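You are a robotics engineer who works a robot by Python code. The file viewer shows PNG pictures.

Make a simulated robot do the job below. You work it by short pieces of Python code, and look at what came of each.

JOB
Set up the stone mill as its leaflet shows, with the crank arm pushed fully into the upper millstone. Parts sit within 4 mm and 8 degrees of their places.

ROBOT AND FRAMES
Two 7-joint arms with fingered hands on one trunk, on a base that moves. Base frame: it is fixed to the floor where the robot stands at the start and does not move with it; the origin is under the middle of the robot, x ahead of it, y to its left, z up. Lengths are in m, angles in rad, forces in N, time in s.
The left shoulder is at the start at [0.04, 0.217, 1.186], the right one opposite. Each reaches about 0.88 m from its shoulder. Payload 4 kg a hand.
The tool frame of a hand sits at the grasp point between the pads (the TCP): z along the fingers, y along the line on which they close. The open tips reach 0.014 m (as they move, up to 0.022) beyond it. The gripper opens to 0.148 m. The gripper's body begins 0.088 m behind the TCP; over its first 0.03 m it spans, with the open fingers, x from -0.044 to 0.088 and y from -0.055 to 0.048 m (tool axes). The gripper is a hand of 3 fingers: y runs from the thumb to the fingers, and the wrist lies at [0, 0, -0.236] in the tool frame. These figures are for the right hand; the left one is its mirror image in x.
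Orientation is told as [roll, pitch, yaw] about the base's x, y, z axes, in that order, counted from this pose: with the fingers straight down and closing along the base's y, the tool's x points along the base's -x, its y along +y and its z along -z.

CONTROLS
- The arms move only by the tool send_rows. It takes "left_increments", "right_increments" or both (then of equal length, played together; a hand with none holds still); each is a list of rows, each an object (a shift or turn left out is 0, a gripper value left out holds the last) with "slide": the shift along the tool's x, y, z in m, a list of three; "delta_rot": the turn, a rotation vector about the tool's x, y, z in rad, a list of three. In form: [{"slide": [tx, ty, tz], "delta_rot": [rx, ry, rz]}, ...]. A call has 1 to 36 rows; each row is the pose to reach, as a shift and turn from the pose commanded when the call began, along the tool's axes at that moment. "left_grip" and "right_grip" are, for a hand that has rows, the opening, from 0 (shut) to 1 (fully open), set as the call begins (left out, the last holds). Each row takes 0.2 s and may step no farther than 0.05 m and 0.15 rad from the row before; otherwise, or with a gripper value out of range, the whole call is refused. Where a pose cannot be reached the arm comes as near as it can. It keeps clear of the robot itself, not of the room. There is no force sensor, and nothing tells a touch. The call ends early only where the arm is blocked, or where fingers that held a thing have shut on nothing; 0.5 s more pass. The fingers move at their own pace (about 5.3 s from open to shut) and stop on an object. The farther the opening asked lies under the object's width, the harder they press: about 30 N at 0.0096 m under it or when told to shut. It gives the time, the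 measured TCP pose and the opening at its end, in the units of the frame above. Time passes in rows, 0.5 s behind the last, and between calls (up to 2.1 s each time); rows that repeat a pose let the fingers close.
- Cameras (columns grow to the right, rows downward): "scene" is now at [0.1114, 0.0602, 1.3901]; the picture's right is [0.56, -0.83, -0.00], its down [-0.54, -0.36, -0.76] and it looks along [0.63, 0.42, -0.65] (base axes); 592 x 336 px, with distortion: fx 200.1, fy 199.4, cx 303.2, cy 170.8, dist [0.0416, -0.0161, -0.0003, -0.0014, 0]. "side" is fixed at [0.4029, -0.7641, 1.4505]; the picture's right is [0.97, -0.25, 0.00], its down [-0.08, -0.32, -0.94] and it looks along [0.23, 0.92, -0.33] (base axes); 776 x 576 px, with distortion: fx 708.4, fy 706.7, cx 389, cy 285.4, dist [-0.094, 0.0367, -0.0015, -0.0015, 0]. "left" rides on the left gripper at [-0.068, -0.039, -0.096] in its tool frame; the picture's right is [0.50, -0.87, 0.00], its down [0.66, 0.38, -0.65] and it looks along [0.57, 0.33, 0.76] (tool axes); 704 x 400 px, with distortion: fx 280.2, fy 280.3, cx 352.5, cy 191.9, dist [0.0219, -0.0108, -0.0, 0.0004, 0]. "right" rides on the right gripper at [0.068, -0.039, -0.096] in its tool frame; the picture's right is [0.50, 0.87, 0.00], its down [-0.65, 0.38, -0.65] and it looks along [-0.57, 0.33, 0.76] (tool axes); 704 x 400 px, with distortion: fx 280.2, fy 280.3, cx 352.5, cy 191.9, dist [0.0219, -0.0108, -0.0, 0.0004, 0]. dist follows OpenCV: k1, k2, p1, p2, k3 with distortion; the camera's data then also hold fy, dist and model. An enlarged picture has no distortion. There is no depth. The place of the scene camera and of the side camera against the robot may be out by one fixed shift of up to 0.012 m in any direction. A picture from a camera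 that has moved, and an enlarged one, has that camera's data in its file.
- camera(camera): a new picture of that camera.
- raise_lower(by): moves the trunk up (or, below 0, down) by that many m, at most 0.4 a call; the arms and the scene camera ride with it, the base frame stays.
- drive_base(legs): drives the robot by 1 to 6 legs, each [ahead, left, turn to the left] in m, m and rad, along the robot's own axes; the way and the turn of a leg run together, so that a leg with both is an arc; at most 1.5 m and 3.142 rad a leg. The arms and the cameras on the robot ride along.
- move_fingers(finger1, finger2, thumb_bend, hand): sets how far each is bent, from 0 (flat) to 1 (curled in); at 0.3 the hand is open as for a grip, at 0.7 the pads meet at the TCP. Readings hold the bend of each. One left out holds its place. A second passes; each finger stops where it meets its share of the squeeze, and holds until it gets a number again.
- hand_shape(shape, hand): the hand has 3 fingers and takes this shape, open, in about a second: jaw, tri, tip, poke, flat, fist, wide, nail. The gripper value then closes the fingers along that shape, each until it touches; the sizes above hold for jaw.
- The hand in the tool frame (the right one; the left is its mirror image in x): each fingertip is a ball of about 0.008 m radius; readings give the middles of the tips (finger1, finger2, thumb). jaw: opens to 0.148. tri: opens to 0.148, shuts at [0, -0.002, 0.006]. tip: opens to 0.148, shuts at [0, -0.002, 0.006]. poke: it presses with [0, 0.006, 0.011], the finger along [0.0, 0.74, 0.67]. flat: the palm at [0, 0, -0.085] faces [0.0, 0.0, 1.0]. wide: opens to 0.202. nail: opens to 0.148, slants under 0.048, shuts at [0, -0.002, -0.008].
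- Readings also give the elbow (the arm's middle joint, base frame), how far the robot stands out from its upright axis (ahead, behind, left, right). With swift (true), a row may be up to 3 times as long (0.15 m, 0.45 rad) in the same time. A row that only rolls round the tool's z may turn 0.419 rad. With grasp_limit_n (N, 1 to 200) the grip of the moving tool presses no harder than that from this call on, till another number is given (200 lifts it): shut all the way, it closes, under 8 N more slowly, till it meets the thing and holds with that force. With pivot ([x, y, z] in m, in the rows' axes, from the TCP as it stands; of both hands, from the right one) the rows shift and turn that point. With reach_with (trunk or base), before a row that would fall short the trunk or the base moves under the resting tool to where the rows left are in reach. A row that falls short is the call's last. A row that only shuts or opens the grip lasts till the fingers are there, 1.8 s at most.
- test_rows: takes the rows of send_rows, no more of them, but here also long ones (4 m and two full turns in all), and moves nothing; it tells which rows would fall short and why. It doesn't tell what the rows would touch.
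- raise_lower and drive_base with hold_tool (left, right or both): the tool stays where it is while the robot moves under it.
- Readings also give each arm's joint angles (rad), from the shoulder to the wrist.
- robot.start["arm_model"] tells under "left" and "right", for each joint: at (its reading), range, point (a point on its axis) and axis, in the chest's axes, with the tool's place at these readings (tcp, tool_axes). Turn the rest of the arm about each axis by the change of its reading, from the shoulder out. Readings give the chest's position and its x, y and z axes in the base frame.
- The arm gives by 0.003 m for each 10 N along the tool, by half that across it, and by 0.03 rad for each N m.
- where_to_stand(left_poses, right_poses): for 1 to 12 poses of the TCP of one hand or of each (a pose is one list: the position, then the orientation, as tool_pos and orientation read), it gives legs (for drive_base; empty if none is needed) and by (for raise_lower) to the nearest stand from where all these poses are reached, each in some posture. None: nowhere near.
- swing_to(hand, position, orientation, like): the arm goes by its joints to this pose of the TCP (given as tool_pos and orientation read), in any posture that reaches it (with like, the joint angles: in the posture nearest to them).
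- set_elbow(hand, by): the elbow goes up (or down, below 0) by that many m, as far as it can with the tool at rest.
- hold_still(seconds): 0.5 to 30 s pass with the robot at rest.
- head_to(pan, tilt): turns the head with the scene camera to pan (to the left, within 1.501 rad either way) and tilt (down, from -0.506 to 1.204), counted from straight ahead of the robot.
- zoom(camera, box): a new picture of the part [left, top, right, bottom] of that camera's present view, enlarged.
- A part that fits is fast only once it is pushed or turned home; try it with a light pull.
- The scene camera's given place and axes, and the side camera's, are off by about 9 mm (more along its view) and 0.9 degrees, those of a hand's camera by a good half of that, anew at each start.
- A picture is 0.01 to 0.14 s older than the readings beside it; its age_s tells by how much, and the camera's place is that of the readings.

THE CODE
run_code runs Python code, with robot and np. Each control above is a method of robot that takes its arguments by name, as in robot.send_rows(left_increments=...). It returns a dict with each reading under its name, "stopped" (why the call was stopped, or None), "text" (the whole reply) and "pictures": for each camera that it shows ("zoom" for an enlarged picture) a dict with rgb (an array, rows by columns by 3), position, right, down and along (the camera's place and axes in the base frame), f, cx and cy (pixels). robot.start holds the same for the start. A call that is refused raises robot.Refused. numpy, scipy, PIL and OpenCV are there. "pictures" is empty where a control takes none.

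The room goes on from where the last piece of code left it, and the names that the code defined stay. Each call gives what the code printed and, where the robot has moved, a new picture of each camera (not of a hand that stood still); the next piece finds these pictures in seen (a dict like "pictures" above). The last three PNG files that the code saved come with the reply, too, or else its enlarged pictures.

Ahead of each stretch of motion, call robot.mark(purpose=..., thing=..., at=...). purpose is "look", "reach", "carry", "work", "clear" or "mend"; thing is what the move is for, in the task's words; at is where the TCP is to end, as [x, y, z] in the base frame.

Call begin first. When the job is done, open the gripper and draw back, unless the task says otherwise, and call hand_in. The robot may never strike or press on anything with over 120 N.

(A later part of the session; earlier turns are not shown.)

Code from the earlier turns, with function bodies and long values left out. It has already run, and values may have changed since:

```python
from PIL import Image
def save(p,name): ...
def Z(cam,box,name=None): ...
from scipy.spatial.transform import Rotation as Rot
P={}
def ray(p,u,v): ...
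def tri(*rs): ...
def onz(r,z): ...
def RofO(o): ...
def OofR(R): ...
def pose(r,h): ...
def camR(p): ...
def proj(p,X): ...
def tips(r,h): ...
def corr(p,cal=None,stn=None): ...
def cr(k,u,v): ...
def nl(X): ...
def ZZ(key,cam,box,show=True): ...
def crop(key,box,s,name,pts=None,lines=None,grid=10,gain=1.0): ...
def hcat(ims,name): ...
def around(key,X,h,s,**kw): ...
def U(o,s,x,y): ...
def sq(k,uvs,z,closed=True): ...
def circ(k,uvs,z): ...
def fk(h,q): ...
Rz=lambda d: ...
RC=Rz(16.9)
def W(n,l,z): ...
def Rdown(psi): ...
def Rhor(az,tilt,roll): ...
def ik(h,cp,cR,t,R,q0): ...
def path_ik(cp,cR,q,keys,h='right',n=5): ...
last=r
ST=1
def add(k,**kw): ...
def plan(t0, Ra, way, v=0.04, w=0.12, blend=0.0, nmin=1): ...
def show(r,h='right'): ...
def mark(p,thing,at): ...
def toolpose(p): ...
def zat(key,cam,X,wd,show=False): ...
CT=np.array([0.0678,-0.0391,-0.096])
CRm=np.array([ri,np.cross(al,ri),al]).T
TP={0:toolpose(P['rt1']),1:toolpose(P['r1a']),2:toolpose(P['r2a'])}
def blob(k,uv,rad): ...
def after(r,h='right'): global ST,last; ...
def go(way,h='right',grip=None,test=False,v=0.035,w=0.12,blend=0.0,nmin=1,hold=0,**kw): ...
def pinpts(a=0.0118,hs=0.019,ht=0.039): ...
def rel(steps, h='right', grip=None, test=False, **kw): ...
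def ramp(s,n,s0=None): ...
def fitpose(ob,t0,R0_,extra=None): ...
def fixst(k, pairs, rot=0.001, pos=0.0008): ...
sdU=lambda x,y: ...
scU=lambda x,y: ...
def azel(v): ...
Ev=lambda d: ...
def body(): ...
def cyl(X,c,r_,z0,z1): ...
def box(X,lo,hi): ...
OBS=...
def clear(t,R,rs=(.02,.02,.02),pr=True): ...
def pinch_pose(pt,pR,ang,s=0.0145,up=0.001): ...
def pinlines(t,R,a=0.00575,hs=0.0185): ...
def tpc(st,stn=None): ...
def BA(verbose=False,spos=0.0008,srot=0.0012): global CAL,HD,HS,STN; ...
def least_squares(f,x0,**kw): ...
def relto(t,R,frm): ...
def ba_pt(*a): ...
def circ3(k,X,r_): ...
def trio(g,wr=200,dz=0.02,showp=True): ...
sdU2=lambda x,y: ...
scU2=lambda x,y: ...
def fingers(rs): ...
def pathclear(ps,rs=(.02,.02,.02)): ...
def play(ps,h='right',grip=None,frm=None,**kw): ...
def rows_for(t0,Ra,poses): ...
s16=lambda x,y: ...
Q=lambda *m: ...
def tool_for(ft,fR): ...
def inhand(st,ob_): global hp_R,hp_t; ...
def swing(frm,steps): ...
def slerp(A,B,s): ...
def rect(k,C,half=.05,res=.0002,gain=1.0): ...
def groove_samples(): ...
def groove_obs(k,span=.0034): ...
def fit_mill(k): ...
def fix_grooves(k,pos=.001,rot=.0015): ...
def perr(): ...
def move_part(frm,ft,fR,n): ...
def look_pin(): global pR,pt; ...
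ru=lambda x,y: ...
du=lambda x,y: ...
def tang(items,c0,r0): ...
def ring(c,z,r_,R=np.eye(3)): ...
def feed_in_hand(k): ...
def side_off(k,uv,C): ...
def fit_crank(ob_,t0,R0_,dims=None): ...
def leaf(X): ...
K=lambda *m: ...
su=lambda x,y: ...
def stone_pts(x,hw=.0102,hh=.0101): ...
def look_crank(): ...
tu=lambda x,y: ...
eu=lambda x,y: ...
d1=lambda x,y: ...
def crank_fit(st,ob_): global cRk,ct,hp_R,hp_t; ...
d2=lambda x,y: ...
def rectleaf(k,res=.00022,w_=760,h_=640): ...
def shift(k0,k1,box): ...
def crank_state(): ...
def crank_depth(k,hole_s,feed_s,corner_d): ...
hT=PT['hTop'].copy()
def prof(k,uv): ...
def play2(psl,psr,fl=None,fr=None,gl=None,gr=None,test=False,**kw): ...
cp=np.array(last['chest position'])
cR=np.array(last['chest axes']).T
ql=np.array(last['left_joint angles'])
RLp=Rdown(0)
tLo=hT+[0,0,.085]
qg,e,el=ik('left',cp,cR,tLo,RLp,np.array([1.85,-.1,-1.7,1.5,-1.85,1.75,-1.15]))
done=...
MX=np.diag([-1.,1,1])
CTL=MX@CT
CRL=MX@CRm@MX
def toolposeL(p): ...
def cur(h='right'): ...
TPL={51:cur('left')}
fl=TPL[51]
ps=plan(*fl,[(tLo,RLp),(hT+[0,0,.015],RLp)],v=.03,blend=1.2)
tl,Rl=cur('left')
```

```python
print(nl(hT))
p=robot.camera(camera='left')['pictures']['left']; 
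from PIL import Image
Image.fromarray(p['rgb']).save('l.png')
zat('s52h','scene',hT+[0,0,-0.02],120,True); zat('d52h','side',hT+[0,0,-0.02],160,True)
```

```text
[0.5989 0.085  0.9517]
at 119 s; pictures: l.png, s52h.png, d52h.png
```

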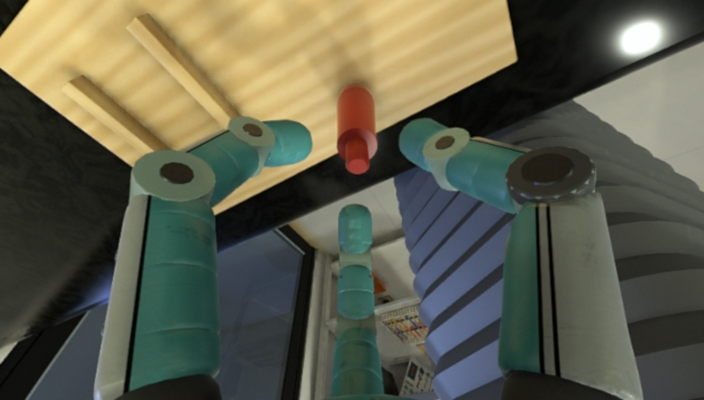

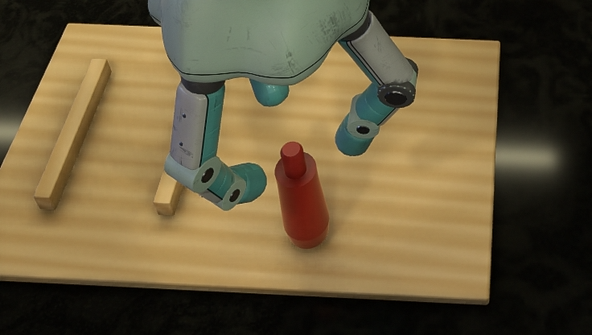

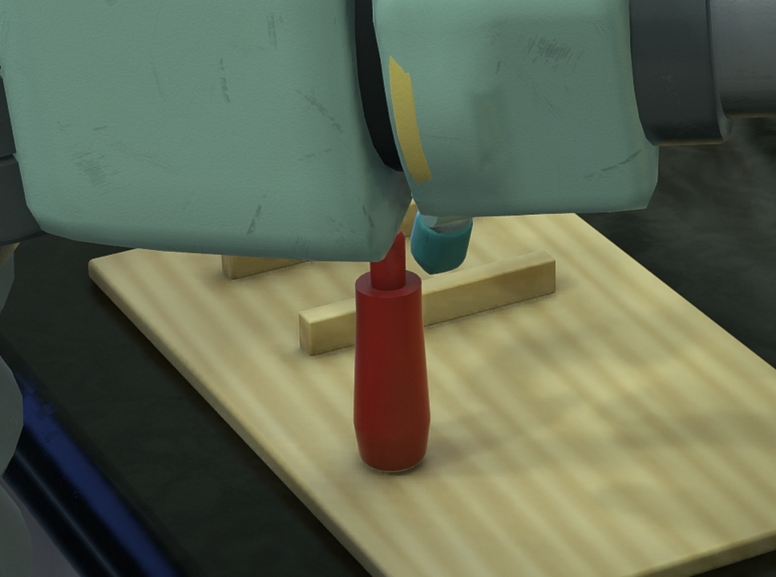

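```python
tg=hT+np.array([0,0,-0.025])
mark('reach','handle',tg)
t0,R0=cur('left')
ps=plan(t0,R0,[(tg,RLp)],v=0.02,nmin=3)
print(len(ps))
r=play(ps,h='left')
print(nl(cur('left')[0]))
zat(f's{ST}h','scene',hT+[0,0,-0.03],110,True); zat(f'd{ST}h','side',hT+[0,0,-0.03],140,True)
```

```text
4
t 120.7 stopped None | nl [0.6012 0.0855 0.9281] rpy [ 0.29 -0.06  0.12] w 0.0465 bend [0.58, 0.58, 0.58] 
 q [1.543, -0.138, -1.618, 1.55, -2.19, 1.848, -1.136] elbow [0.422  0.3045 1.1806] chest [0.2089, 0.0116, 1.1892] 
 tips [[-0.0257, 0.0148, 0.0056], [0.026, 0.0161, 0.0058], [-0.0001, -0.0311, 0.0065]]
 ST 53 cam-derived [ 0.8841 -0.2843  1.0809] [ 0.31  0.35 73.27]
["left joints allow a turn about the tool's z of: [1.92, -4.538]"]
[0.6006 0.0851 0.9268]
at 121 s; pictures: scene, left, side, s53h.png, d53h.png
```

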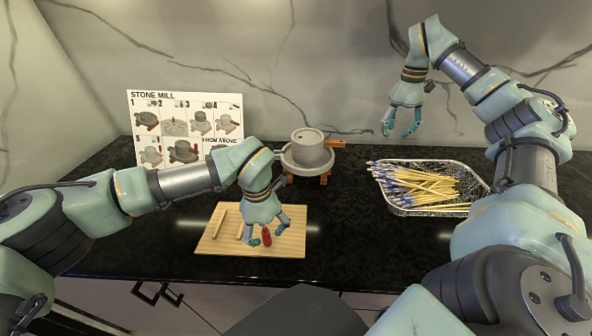

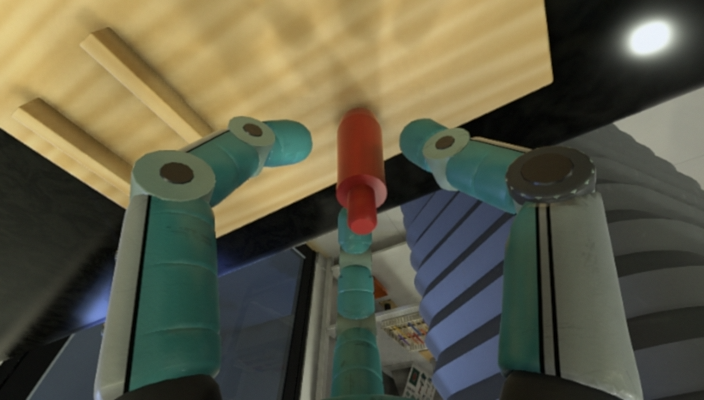

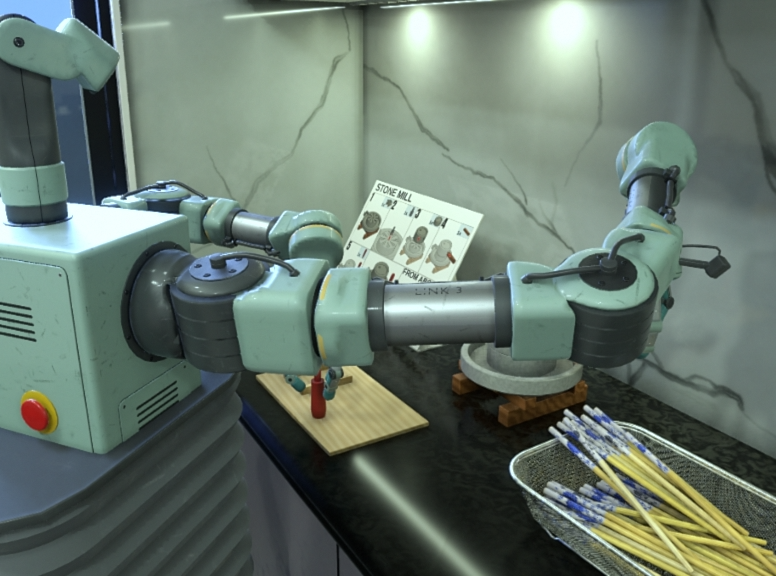

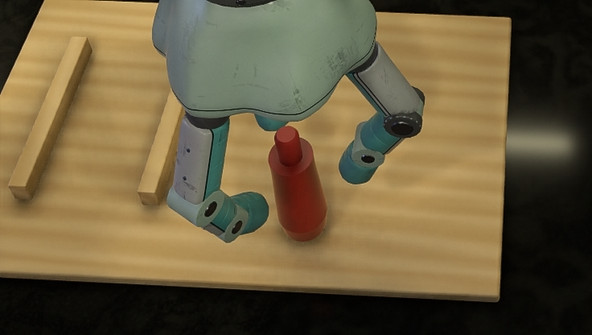

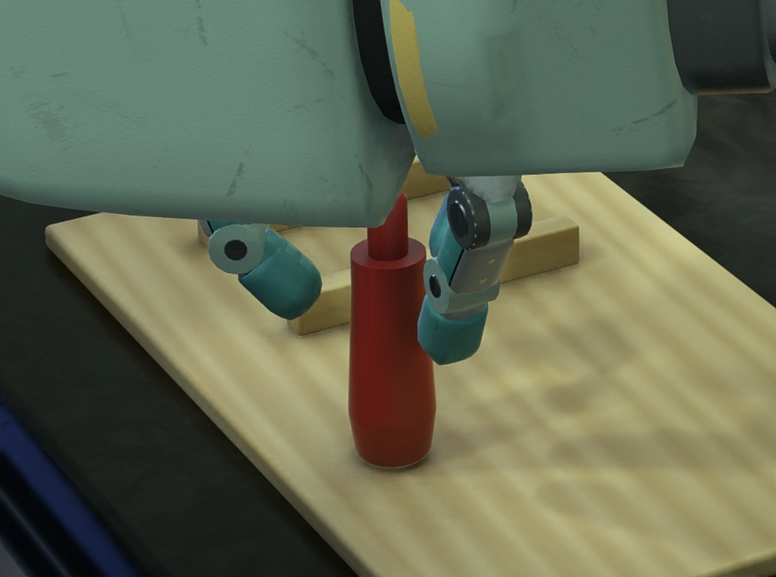

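```python
r=rel([(-1.5,0,0)]*5,h='left',grip=0.0,grasp_limit_n=12)
TPL[ST]=cur('left'); print(nl(TPL[ST][0]))
zat(f's{ST}h','scene',hT+[0,0,-0.03],110,True); zat(f'd{ST}h','side',hT+[0,0,-0.03],140,True)
```

```text
t 122.9 stopped None | nl [0.599  0.0852 0.9276] rpy [ 0.29 -0.06  0.12] w 0.0195 bend [0.66, 0.65, 0.65] 
 q [1.543, -0.133, -1.618, 1.562, -2.19, 1.85, -1.129] elbow [0.4248 0.307  1.18  ] chest [0.2089, 0.0116, 1.1892] 
 tips [[-0.0142, 0.0081, 0.0055], [0.0153, 0.0075, 0.0058], [0.0003, -0.0163, 0.0052]]
 ST 54 cam-derived [ 0.8841 -0.2843  1.0809] [ 0.3   0.34 73.26]
["left joints allow a turn about the tool's z of: [1.92, -4.538]"]
[0.5971 0.0852 0.9286]
at 123 s; pictures: scene, left, side, s54h.png, d54h.png
```

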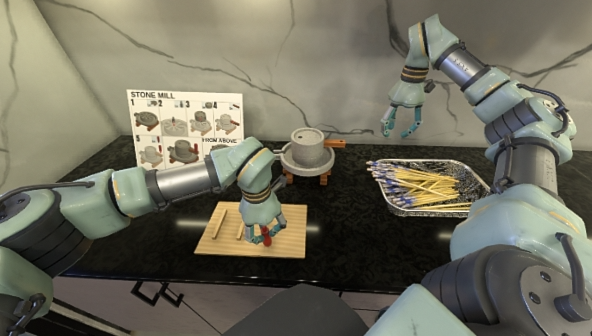

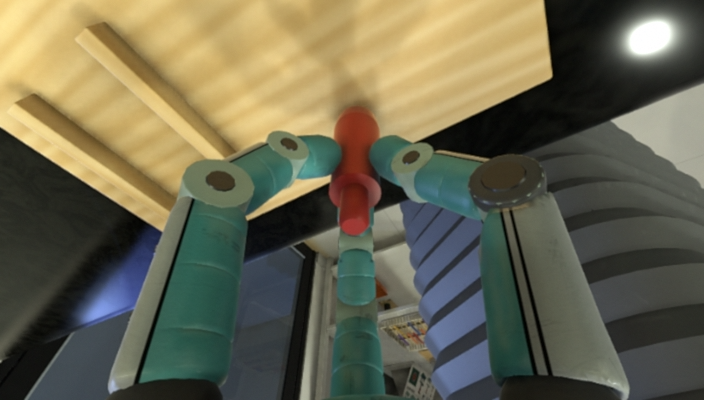

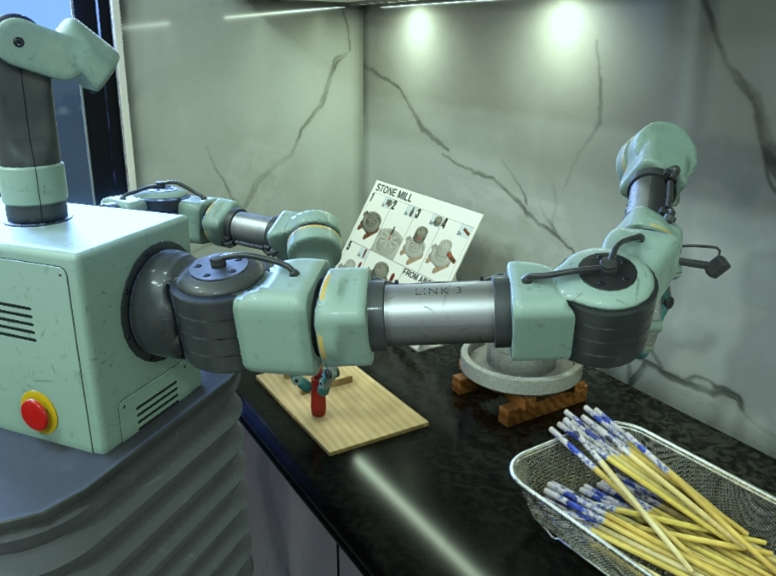

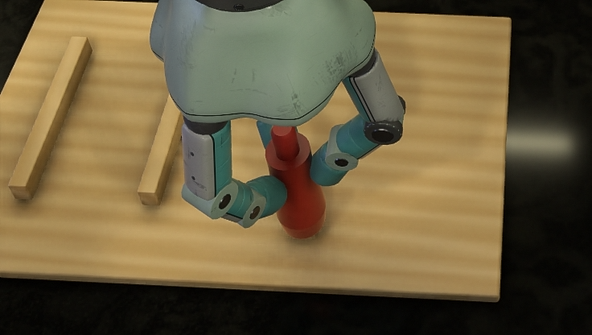

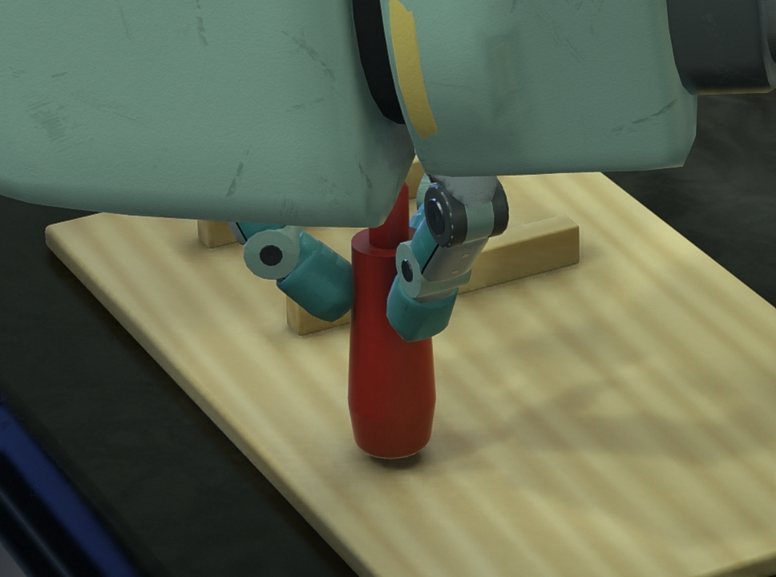

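```python
print(OBS.keys() if isinstance(OBS,dict) else OBS)
cp=np.array(last['chest position']); cR=np.array(last['chest axes']).T
fw=np.array([np.cos(0.966),np.sin(0.966),0]); u=np.array([-fw[1],fw[0],0])
M=cp+fw*.5+u*(-.03)+np.array([0,0,-.06]); print(nl(M))
RLh=Rot.from_rotvec(fw*np.radians(-90)).as_matrix()@Rdown(0); RRh=Rot.from_rotvec(fw*np.radians(90)).as_matrix()@Rdown(90)
B=np.c_[fw,u,[0,0,1]]
print(np.round(B.T@RLh,2)); print(np.round(B.T@RRh,2))
fl=cur('left'); fr=cur()
ML=M+0.02*u; MR=ML-0.13*u
psl=plan(*fl,[(fl[0]+[0,0,.06],RLp),(ML,RLh)],v=0.035,w=0.11,blend=1.0)
psr=plan(*fr,[(fr[0]+W(-.04,0.02,.06),slerp(fr[1],RRh,.1)),(MR,RRh)],v=0.035,w=0.11,blend=1.0)
print(len(psl),len(psr))
play2(psl,psr,fl,fr,test=True)
```

```text
dict_keys(['counter', 'board', 'basin', 'lower', 'stand', 'handle', 'basket', 'sticks', 'upper', 'battens', 'leaflet'])
[0.6135 0.2378 1.1292]
[[-0.93  0.37  0.  ]
 [-0.   -0.01 -1.  ]
 [-0.37 -0.93  0.01]]
[[-0.37 -0.93  0.01]
 [ 0.    0.01  1.  ]
 [-0.93  0.37  0.  ]]
18 17
NOT RUN: 18 every row is in reach
left fingertips at the last pose, as now bent (base frame): [[0.517, 0.429, 1.126], [0.502, 0.406, 1.116], [0.505, 0.411, 1.143]]
right fingertips at the last pose, as now bent (base frame): [[0.588, 0.329, 1.111], [0.599, 0.343, 1.158], [0.617, 0.369, 1.118]]
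at 123 s; pictures: scene, side
```

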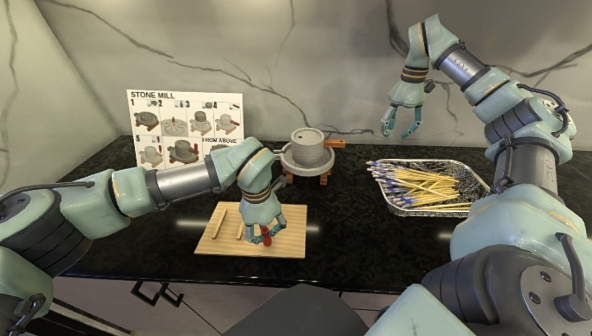

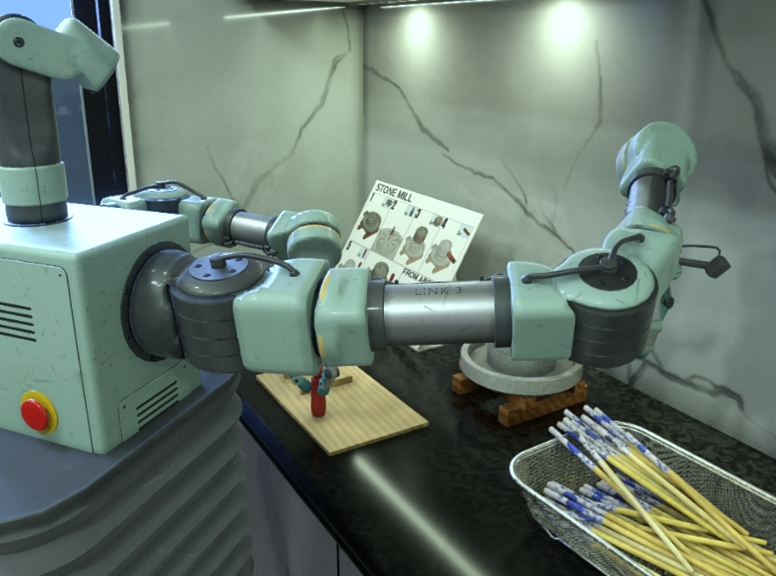

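```python
p=robot.camera(camera='scene')['pictures']['scene']; p['cam']='scene'; p['st']=ST; P['sf54']=p
for uv in [(120,137),(60,180),(300,135)]: print(nl(onz(cr('sf54',*uv),0.86)))
ql=np.array(last['left_joint angles']); qr=np.array(last['right_joint angles'])
for i in range(18):
    a=psl[i]; b=psr[min(i,16)]
    ql,e1,el1=ik('left',cp,cR,a[0],a[1],ql); qr,e2,el2=ik('right',cp,cR,b[0],b[1],qr)
    butt=a[0]+a[1]@[0,0,.058]
    print(i,nl(a[0]).round(3),nl(b[0]).round(3),'d butt-R',round(np.linalg.norm(butt-b[0]),3),'el',el1.round(2),el2.round(2),ql.round(1),qr.round(1))
pathclear(psr)
```

```text
[1.1254 0.8998 0.86  ]
[0.8236 0.9038 0.86  ]
[1.2017 0.0317 0.86  ]
0 [0.597 0.085 0.941] [ 0.877 -0.281  1.091] d butt-R 0.506 el [0.43 0.3  1.2 ] [ 0.66 -0.42  1.22] [ 1.6 -0.1 -1.6  1.6 -2.1  1.8 -1.1] [ 1.8  1.4 -1.4  1.4 -2.7  2.6 -0.4]
1 [0.597 0.086 0.967] [ 0.864 -0.274  1.112] d butt-R 0.491 el [0.42 0.3  1.23] [ 0.66 -0.42  1.22] [ 1.7 -0.1 -1.6  1.6 -2.   1.8 -1.1] [ 1.9  1.4 -1.5  1.4 -2.7  2.7 -0.5]
2 [0.597 0.094 0.995] [ 0.845 -0.257  1.134] d butt-R 0.468 el [0.41 0.33 1.24] [ 0.66 -0.42  1.23] [ 1.7 -0.  -1.6  1.6 -1.9  1.7 -1.1] [ 2.   1.4 -1.5  1.4 -2.6  2.8 -0.5]
3 [0.598 0.105 1.005] [ 0.83  -0.229  1.14 ] d butt-R 0.44 el [0.39 0.35 1.24] [ 0.66 -0.42  1.23] [ 1.7  0.  -1.6  1.7 -1.9  1.6 -1.1] [ 2.   1.4 -1.4  1.4 -2.5  2.7 -0.4]
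4 [0.598 0.117 1.015] [ 0.818 -0.197  1.139] d butt-R 0.408 el [0.37 0.38 1.24] [ 0.66 -0.41  1.22] [ 1.7  0.1 -1.6  1.7 -1.9  1.5 -1. ] [ 1.8  1.4 -1.3  1.4 -2.2  2.6 -0.2]
5 [0.598 0.128 1.024] [ 0.806 -0.166  1.138] d butt-R 0.376 el [0.35 0.4  1.23] [ 0.67 -0.41  1.21] [ 1.7  0.2 -1.5  1.8 -1.8  1.4 -1. ] [ 1.7  1.4 -1.2  1.4 -2.   2.5 -0.1]
6 [0.598 0.139 1.034] [ 0.794 -0.135  1.137] d butt-R 0.344 el [0.33 0.42 1.22] [ 0.67 -0.4   1.21] [ 1.6  0.3 -1.5  1.8 -1.8  1.3 -1. ] [ 1.6  1.3 -1.2  1.5 -1.9  2.3  0.1]
7 [0.599 0.15  1.043] [ 0.781 -0.103  1.136] d butt-R 0.313 el [0.31 0.44 1.21] [ 0.67 -0.4   1.2 ] [ 1.6  0.4 -1.5  1.8 -1.7  1.3 -1.1] [ 1.5  1.3 -1.1  1.5 -1.7  2.2  0.2]
8 [0.599 0.162 1.053] [ 0.769 -0.072  1.135] d butt-R 0.281 el [0.29 0.45 1.19] [ 0.68 -0.39  1.19] [ 1.6  0.4 -1.4  1.8 -1.7  1.2 -1.1] [ 1.5  1.3 -1.   1.5 -1.5  2.   0.3]
9 [0.599 0.173 1.062] [ 0.757 -0.04   1.135] d butt-R 0.249 el [0.27 0.46 1.18] [ 0.68 -0.39  1.18] [ 1.5  0.5 -1.4  1.8 -1.6  1.1 -1.1] [ 1.4  1.3 -1.   1.6 -1.4  1.9  0.3]
10 [0.599 0.184 1.071] [ 0.745 -0.009  1.134] d butt-R 0.218 el [0.25 0.47 1.16] [ 0.69 -0.38  1.16] [ 1.5  0.5 -1.3  1.8 -1.5  1.  -1.2] [ 1.3  1.2 -1.   1.6 -1.3  1.7  0.4]
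11 [0.6   0.196 1.081] [0.732 0.022 1.133] d butt-R 0.187 el [0.24 0.48 1.14] [ 0.69 -0.36  1.15] [ 1.4  0.6 -1.3  1.8 -1.4  1.  -1.3] [ 1.2  1.2 -0.9  1.6 -1.2  1.6  0.4]
12 [0.6   0.207 1.09 ] [0.72  0.054 1.132] d butt-R 0.156 el [0.22 0.48 1.12] [ 0.7  -0.35  1.13] [ 1.3  0.6 -1.2  1.8 -1.4  1.  -1.3] [ 1.2  1.1 -0.9  1.6 -1.1  1.5  0.4]
13 [0.6   0.218 1.1  ] [0.708 0.085 1.131] d butt-R 0.126 el [0.21 0.48 1.1 ] [ 0.7  -0.33  1.12] [ 1.2  0.6 -1.1  1.8 -1.3  0.9 -1.4] [ 1.1  1.1 -0.9  1.6 -1.   1.4  0.4]
14 [0.601 0.23  1.109] [0.696 0.117 1.13 ] d butt-R 0.097 el [0.2  0.48 1.09] [ 0.7  -0.31  1.09] [ 1.2  0.6 -1.1  1.8 -1.2  0.9 -1.5] [ 1.   1.  -0.9  1.6 -0.9  1.3  0.4]
15 [0.601 0.241 1.119] [0.686 0.14  1.13 ] d butt-R 0.077 el [0.19 0.47 1.06] [ 0.7  -0.29  1.08] [ 1.1  0.6 -1.   1.8 -1.1  0.9 -1.6] [ 1.   0.9 -0.9  1.6 -0.9  1.2  0.3]
16 [0.601 0.249 1.126] [0.682 0.152 1.129] d butt-R 0.069 el [0.19 0.47 1.05] [ 0.7  -0.28  1.07] [ 1.   0.6 -0.9  1.7 -1.1  0.9 -1.6] [ 1.   0.9 -0.9  1.6 -0.8  1.2  0.3]
17 [0.601 0.253 1.129] [0.682 0.152 1.129] d butt-R 0.072 el [0.19 0.46 1.04] [ 0.71 -0.28  1.07] [ 1.   0.6 -0.9  1.7 -1.   0.9 -1.7] [ 1.   0.9 -0.9  1.6 -0.8  1.2  0.3]
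{}
at 123 s; pictures: none, as the robot has not moved
```

```python
def mk(z,tilt,sh=0.0,fwd=.5):
    M=cp+fw*fwd+u*(-.03+sh); M[2]=z
    RLh=Rot.from_rotvec(fw*np.radians(tilt-180)).as_matrix()@Rdown(0); RRh=Rot.from_rotvec(fw*np.radians(tilt)).as_matrix()@Rdown(90)
    ax=RRh[:,2]; ML=M+0.02*ax; MR=ML-0.125*ax
    psl=plan(*fl,[(fl[0]+[0,0,.06],RLp),(ML,RLh)],v=0.035,w=0.12,blend=1.0)
    psr=plan(*fr,[(fr[0]+W(-.04,0.02,.05),slerp(fr[1],RRh,.1)),(MR,RRh)],v=0.033,w=0.11,blend=1.0)
    return ML,RLh,MR,RRh,psl,psr
for z,tilt in [(1.19,90),(1.19,80),(1.17,75),(1.2,70)]:
    ML,RLh,MR,RRh,psl,psr=mk(z,tilt)
    ql=np.array(last['left_joint angles']); qr=np.array(last['right_joint angles'])
    for a in psl: ql,e1,el1=ik('left',cp,cR,a[0],a[1],ql)
    for b in psr: qr,e2,el2=ik('right',cp,cR,b[0],b[1],qr)
    print(z,tilt,len(psl),len(psr),el1.round(2),el2.round(2),ql.round(2),qr.round(2),e1,e2)
    play2(psl,psr,fl,fr,test=True)
print([j['range'] for j in robot.start['arm_model']['left']['joints']] if 'joints' in robot.start['arm_model']['left'] else robot.start['arm_model']['left'].keys())
```

```text
1.19 90 17 18 [0.2  0.47 1.08] [ 0.71 -0.27  1.09] [ 1.13  0.63 -0.88  1.75 -1.05  0.89 -1.51] [ 1.1   0.89 -0.81  1.64 -0.86  1.21  0.49] 4.087676921210923e-06 1.5085937199531099e-06
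NOT RUN: 18 every row is in reach
left fingertips at the last pose, as now bent (base frame): [[0.517, 0.429, 1.187], [0.503, 0.406, 1.176], [0.505, 0.411, 1.204]]
right fingertips at the last pose, as now bent (base frame): [[0.584, 0.331, 1.171], [0.595, 0.345, 1.218], [0.612, 0.372, 1.179]]
1.19 80 18 18 [0.2  0.45 1.03] [ 0.72 -0.26  1.13] [ 0.97  0.57 -0.76  1.74 -0.96  0.86 -1.66] [ 1.25  0.89 -0.86  1.63 -1.05  1.31  0.64] 4.691756825996613e-06 1.8284093935752724e-06
NOT RUN: 18 every row is in reach
left fingertips at the last pose, as now bent (base frame): [[0.518, 0.429, 1.184], [0.505, 0.405, 1.174], [0.503, 0.412, 1.201]]
right fingertips at the last pose, as now bent (base frame): [[0.585, 0.33, 1.189], [0.589, 0.349, 1.235], [0.612, 0.371, 1.196]]
1.17 75 19 18 [0.2  0.43 1.  ] [ 0.73 -0.26  1.14] [ 0.86  0.52 -0.71  1.71 -0.91  0.88 -1.8 ] [ 1.29  0.88 -0.88  1.64 -1.13  1.36  0.68] 5.2089995911159015e-06 2.009588027784667e-06
NOT RUN: 19 every row is in reach
left fingertips at the last pose, as now bent (base frame): [[0.518, 0.428, 1.163], [0.506, 0.404, 1.153], [0.502, 0.413, 1.18]]
right fingertips at the last pose, as now bent (base frame): [[0.585, 0.331, 1.178], [0.586, 0.351, 1.223], [0.611, 0.372, 1.185]]
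1.2 70 20 18 [0.21 0.43 0.99] [ 0.73 -0.24  1.17] [ 0.85  0.48 -0.66  1.72 -0.88  0.86 -1.8 ] [ 1.43  0.85 -0.91  1.59 -1.22  1.47  0.76] 5.004854693083573e-06 2.298748817655502e-06
NOT RUN: 20 every row is in reach
left fingertips at the last pose, as now bent (base frame): [[0.519, 0.428, 1.192], [0.507, 0.403, 1.182], [0.501, 0.413, 1.208]]
right fingertips at the last pose, as now bent (base frame): [[0.584, 0.331, 1.216], [0.581, 0.354, 1.261], [0.61, 0.373, 1.224]]
dict_keys(['at', 'range', 'point', 'axis', 'slides', 'tcp', 'tool_axes'])
at 123 s; pictures: scene, side
```

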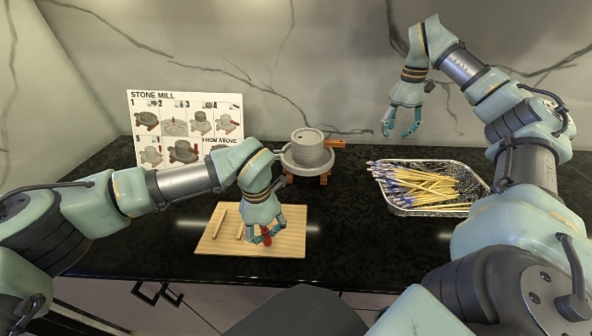

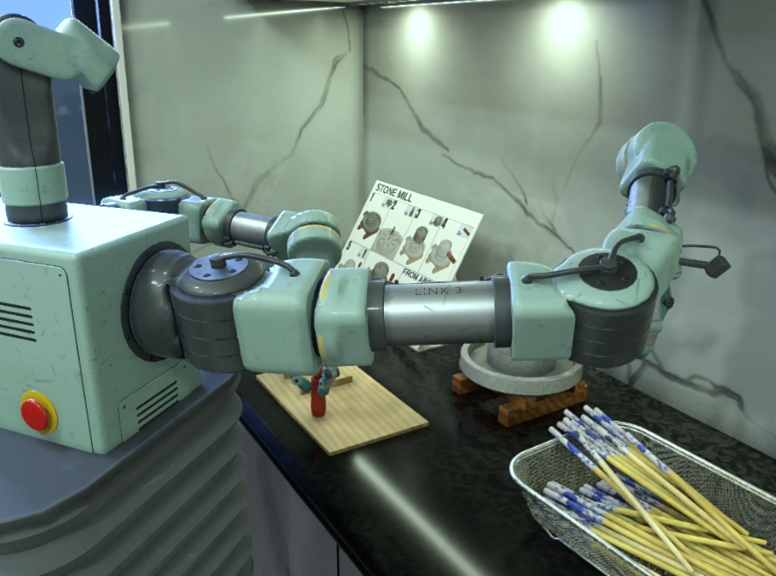

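```python
ML,RLh,MR,RRh,psl,psr=mk(1.19,80)
mark('carry','handle',ML)
r=play2(psl,psr,fl,fr,gr=0.33)
TPL[ST]=cur('left'); print(nl(TPL[ST][0]),nl(ML),nl(MR))
g=ML+RLh@[0,0,.045]
trio(g,wr=240,dz=0)
```

```text
t 127.2 stopped None | nl [0.6758 0.1571 1.2074] rpy [ 64.63 -66.52  61.42] w 0.0467 bend [0.57, 0.57, 0.57] 
 q [1.333, 0.949, -1.004, 1.653, -0.913, 1.244, 0.586] elbow [ 0.7189 -0.2736  1.1505] chest [0.2064, 0.0144, 1.1895] 
 tips [[0.0274, 0.0155, 0.0058], [-0.0276, 0.0158, 0.0057], [0.0004, -0.0324, 0.0048]]
 ST 55 cam-derived [0.6771 0.1564 1.2082] [ 74.05 -50.24  50.73]
["left joints allow a turn about the tool's z of: [1.396, -6.283]", "right joints allow a turn about the tool's z of: [3.316, -3.665]"]
t 127.2 stopped None | nl [0.6043 0.2539 1.1867] rpy [-100.61  -20.91   42.23] w 0.0193 bend [0.66, 0.65, 0.65] 
 q [0.82, 0.335, -0.396, 1.744, -1.471, 1.189, -1.475] elbow [0.238  0.4023 0.9717] chest [0.2064, 0.0144, 1.1895] 
 tips [[-0.0142, 0.0081, 0.0055], [0.0149, 0.0077, 0.0049], [0.0003, -0.0163, 0.0052]]
[0.604  0.2549 1.1858] [0.6014 0.2533 1.1866] [0.6772 0.1562 1.208 ]
at 127 s; pictures: scene, right, left, side, r55.png, d55.png, s55.png
```

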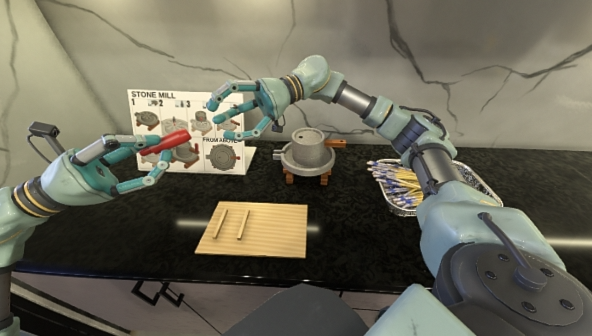

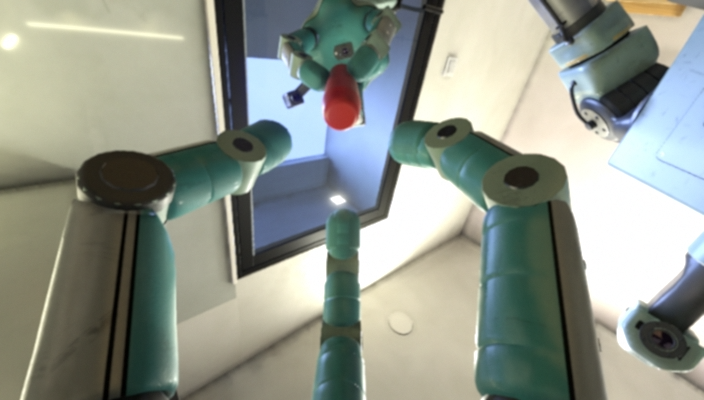

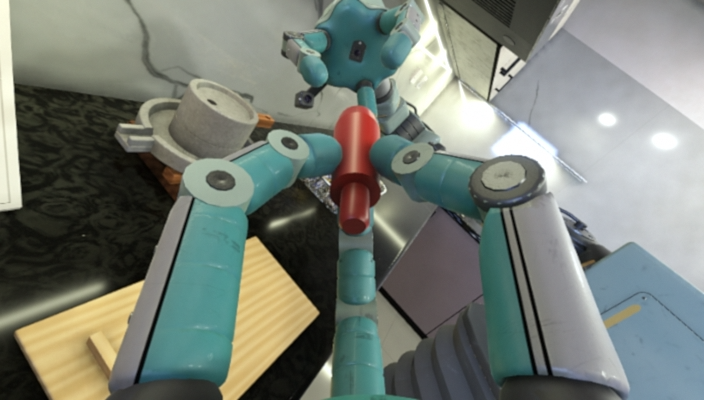

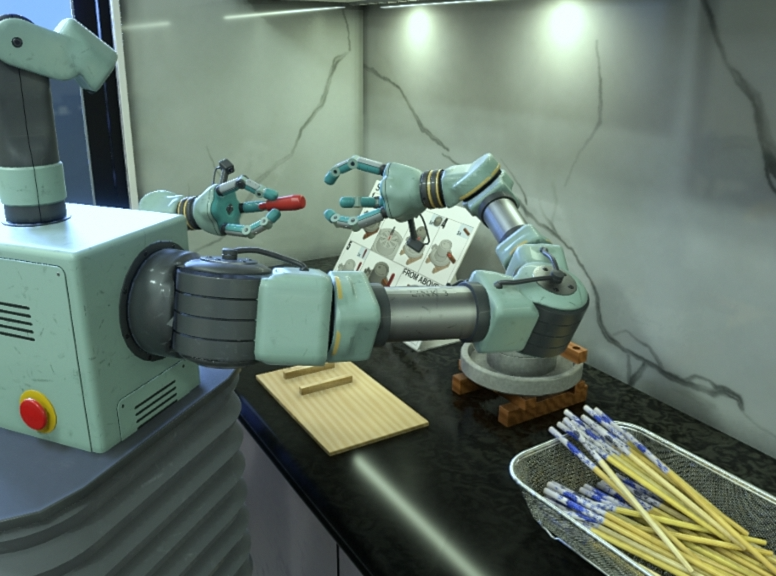

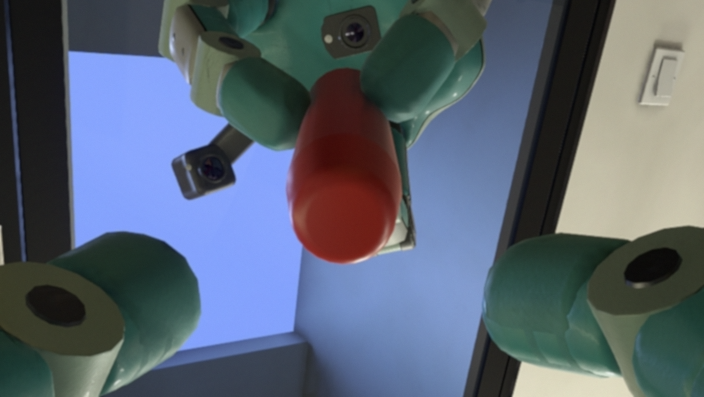

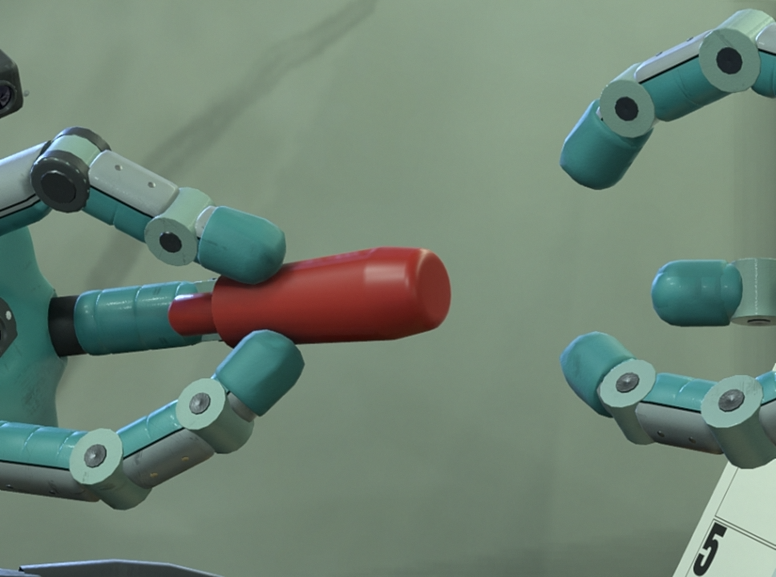

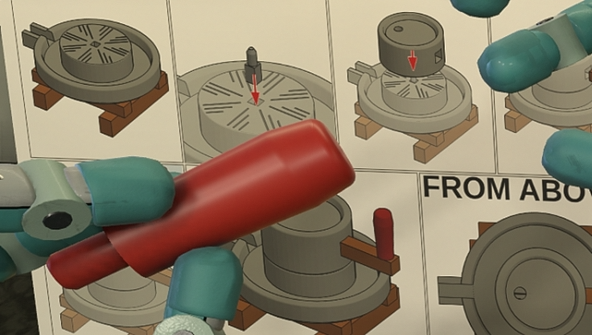

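```python
b1=tri(cr('r55',340,215),cr('d55',432,287),cr('s55',335,149)); print(b1)
b2=tri(cr('r55',340,215),cr('d55',432,287)); print(b2)
p1=tri(cr('d55',178,316),cr('s55',58,271)); print(p1)
```

```text
(array([0.5501, 0.3867, 1.1957]), [0.0001, 0.0001, 0.0001])
(array([0.55  , 0.3868, 1.1957]), [0.0, 0.0])
(array([0.4842, 0.4348, 1.1807]), [0.0007, 0.0007])
at 127 s; pictures: none, as the robot has not moved
```

```python
from PIL import ImageDraw
HP=[(0,.0095),(.002,.0107),(.018,.01275),(.0665,.011),(.0665,.0059),(.083,.0059),(.086,.0045)]
def hover(key,butt,ax,sc=1):
    a=np.cross(ax,[.3,.5,.8]);a/=np.linalg.norm(a);b=np.cross(ax,a)
    im=Image.fromarray(P[key]['rgb']); im=im.resize((im.width*sc,im.height*sc),Image.BICUBIC); d=ImageDraw.Draw(im); th=np.linspace(0,2*np.pi,40)
    for s,rr in HP:
        uv=proj(corr(P[key]),butt+ax*s+rr*(np.outer(np.cos(th),a)+np.outer(np.sin(th),b)))
        for x,y in (uv+.5)*sc-.5: d.point((x,y),fill=(255,255,0))
    return im
butt=b1[0]; hax=p1[0]-butt; print(np.linalg.norm(hax)); hax/=np.linalg.norm(hax)
tL,RL=TPL[55]; tR,RR=TP[55]
print('in left',RL.T@(butt-tL),RL.T@hax); print('in right',RR.T@(butt-tR),RR.T@hax)
for k in ('r55','d55','s55'): hover(k,butt,hax).save(k+'o.png')
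```

```text
0.08301973935016368
in left [ 0.0007 -0.0001  0.0575] [-0.0224  0.0147 -0.9996]
in right [-0.0002 -0.0029  0.0671] [ 0.0009 -0.0168  0.9999]
at 127 s; pictures: r55o.png, d55o.png, s55o.png
```

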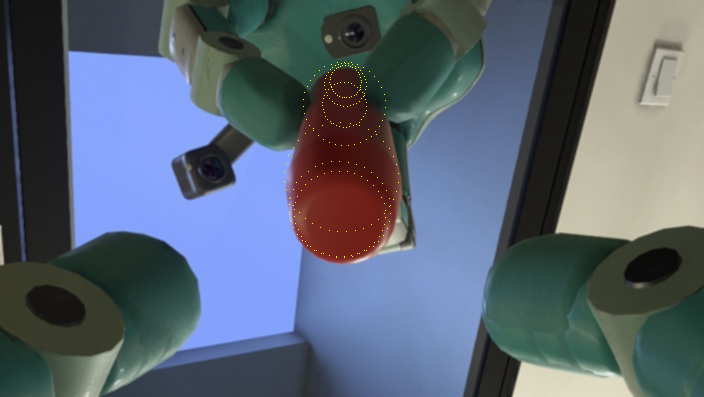

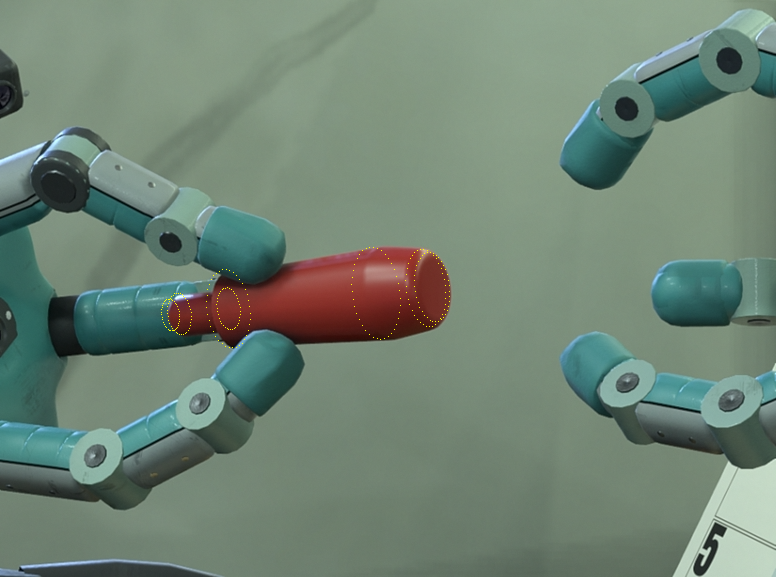

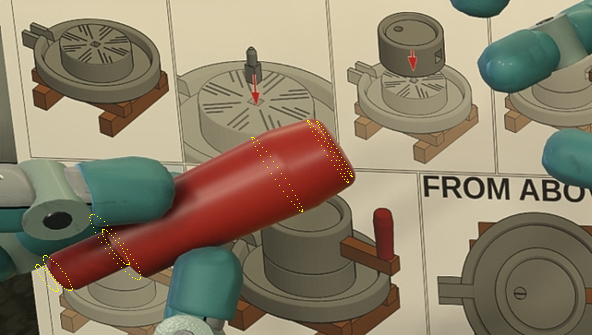

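```python
def align(R,z):
    c=np.cross(R[:,2],z); return Rot.from_rotvec(c/np.linalg.norm(c)*np.arcsin(np.linalg.norm(c))).as_matrix()@R
tg=butt+hax*0.0172; RRg=align(RR,hax)
mark('reach','handle',tg)
ps=plan(tR,RR,[(tg-hax*.03,RRg),(tg,RRg)],v=0.022,blend=.5)
print(len(ps))
r=play(ps,frm=(tR,RR))
TPL[ST]=cur('left'); print(nl(TPL[ST][0]))
trio(tg+hax*.01,wr=300,dz=0)
t,R=TP[ST]; print(R.T@(butt-t),R.T@hax)
```

```text
6
t 129.0 stopped None | nl [0.626  0.2255 1.192 ] rpy [ 63.77 -66.75  61.6 ] w 0.0467 bend [0.57, 0.57, 0.57] 
 q [1.339, 0.813, -1.063, 1.749, -0.984, 0.995, 0.78] elbow [ 0.727  -0.224   1.1381] chest [0.2062, 0.0148, 1.1895] 
 tips [[0.0274, 0.0155, 0.0058], [-0.0276, 0.0158, 0.0057], [0.0004, -0.0324, 0.0048]]
 ST 56 cam-derived [0.6263 0.2261 1.1919] [ 73.9  -50.63  50.32]
["right joints allow a turn about the tool's z of: [3.491, -3.84]"]
[0.6038 0.255  1.1857]
[-0.0003 -0.0001 -0.0207] [ 0.0046 -0.0071  1.    ]
at 129 s; pictures: scene, right, side, r56.png, d56.png, s56.png
```

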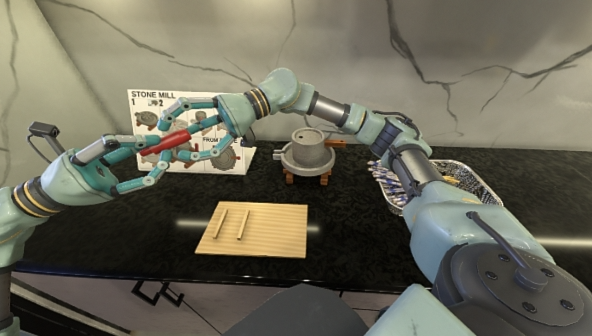

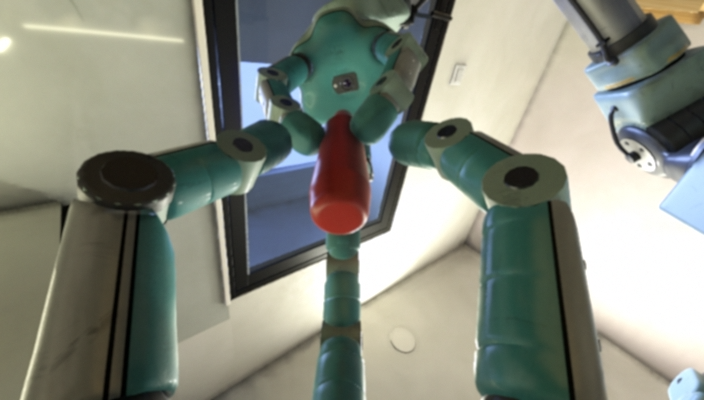

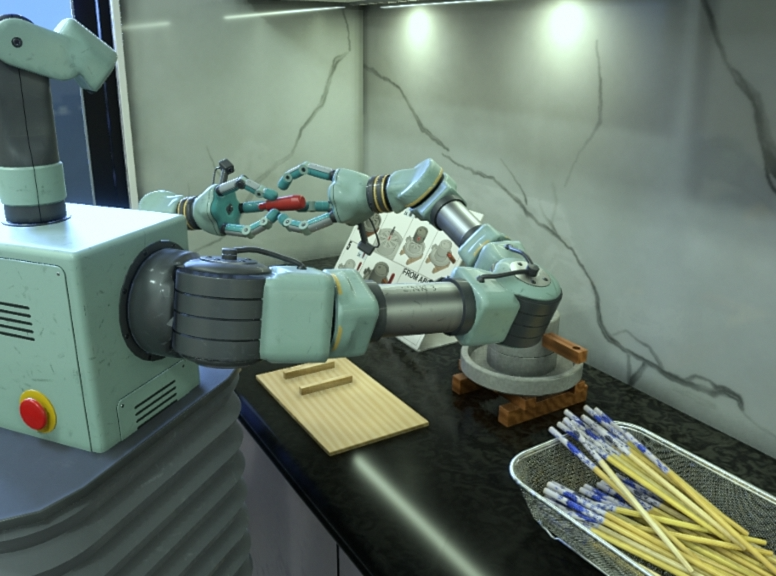

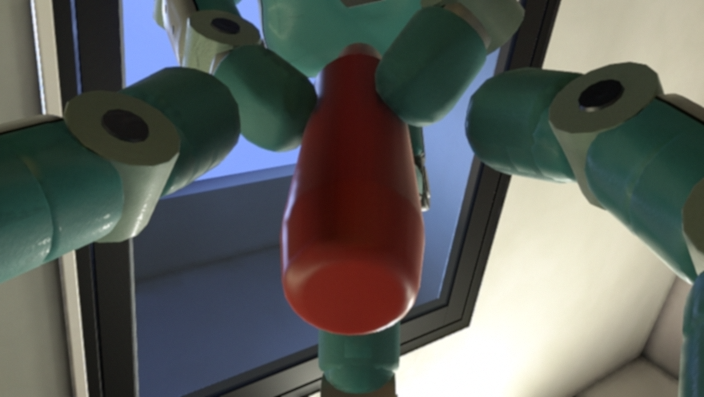

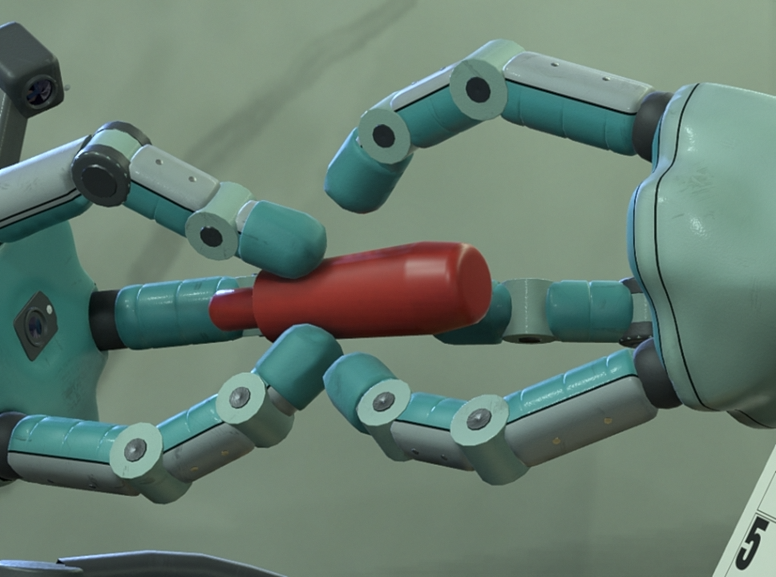

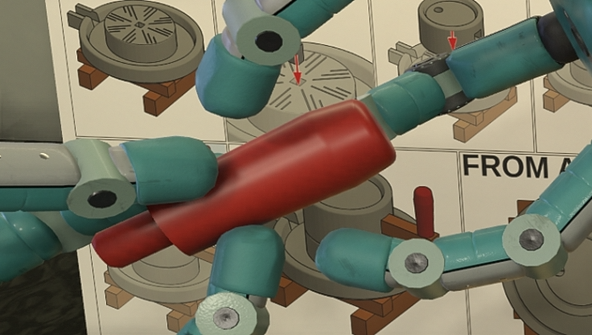

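```python
r=rel([(0,0,0)],grip=0.0,grasp_limit_n=12)
TPL[ST]=cur('left'); show(r,'left')
trio(tg+hax*.01,wr=300,dz=0)
```

```text
t 130.5 stopped None | nl [0.626  0.2264 1.1928] rpy [ 63.71 -66.75  61.71] w 0.0198 bend [0.65, 0.65, 0.64] 
 q [1.339, 0.812, -1.063, 1.747, -0.984, 0.995, 0.778] elbow [ 0.724  -0.2211  1.1428] chest [0.2062, 0.0149, 1.1895] 
 tips [[0.0153, 0.0084, 0.0055], [-0.016, 0.0092, 0.0056], [-0.001, -0.0184, 0.0053]]
 ST 57 cam-derived [0.6268 0.2255 1.1921] [ 73.7  -50.6   50.53]
["right joints allow a turn about the tool's z of: [3.491, -3.84]"]
t 130.5 stopped None | nl [0.6044 0.254  1.1865] rpy [-100.61  -20.8    42.23] w 0.0194 bend [0.66, 0.65, 0.65] 
 q [0.82, 0.335, -0.398, 1.744, -1.471, 1.189, -1.471] elbow [0.238  0.4023 0.9717] chest [0.2062, 0.0149, 1.1895] 
 tips [[-0.0142, 0.0081, 0.0055], [0.0149, 0.0077, 0.0049], [0.0003, -0.0163, 0.0052]]
at 131 s; pictures: scene, right, side, r57.png, d57.png, s57.png
```

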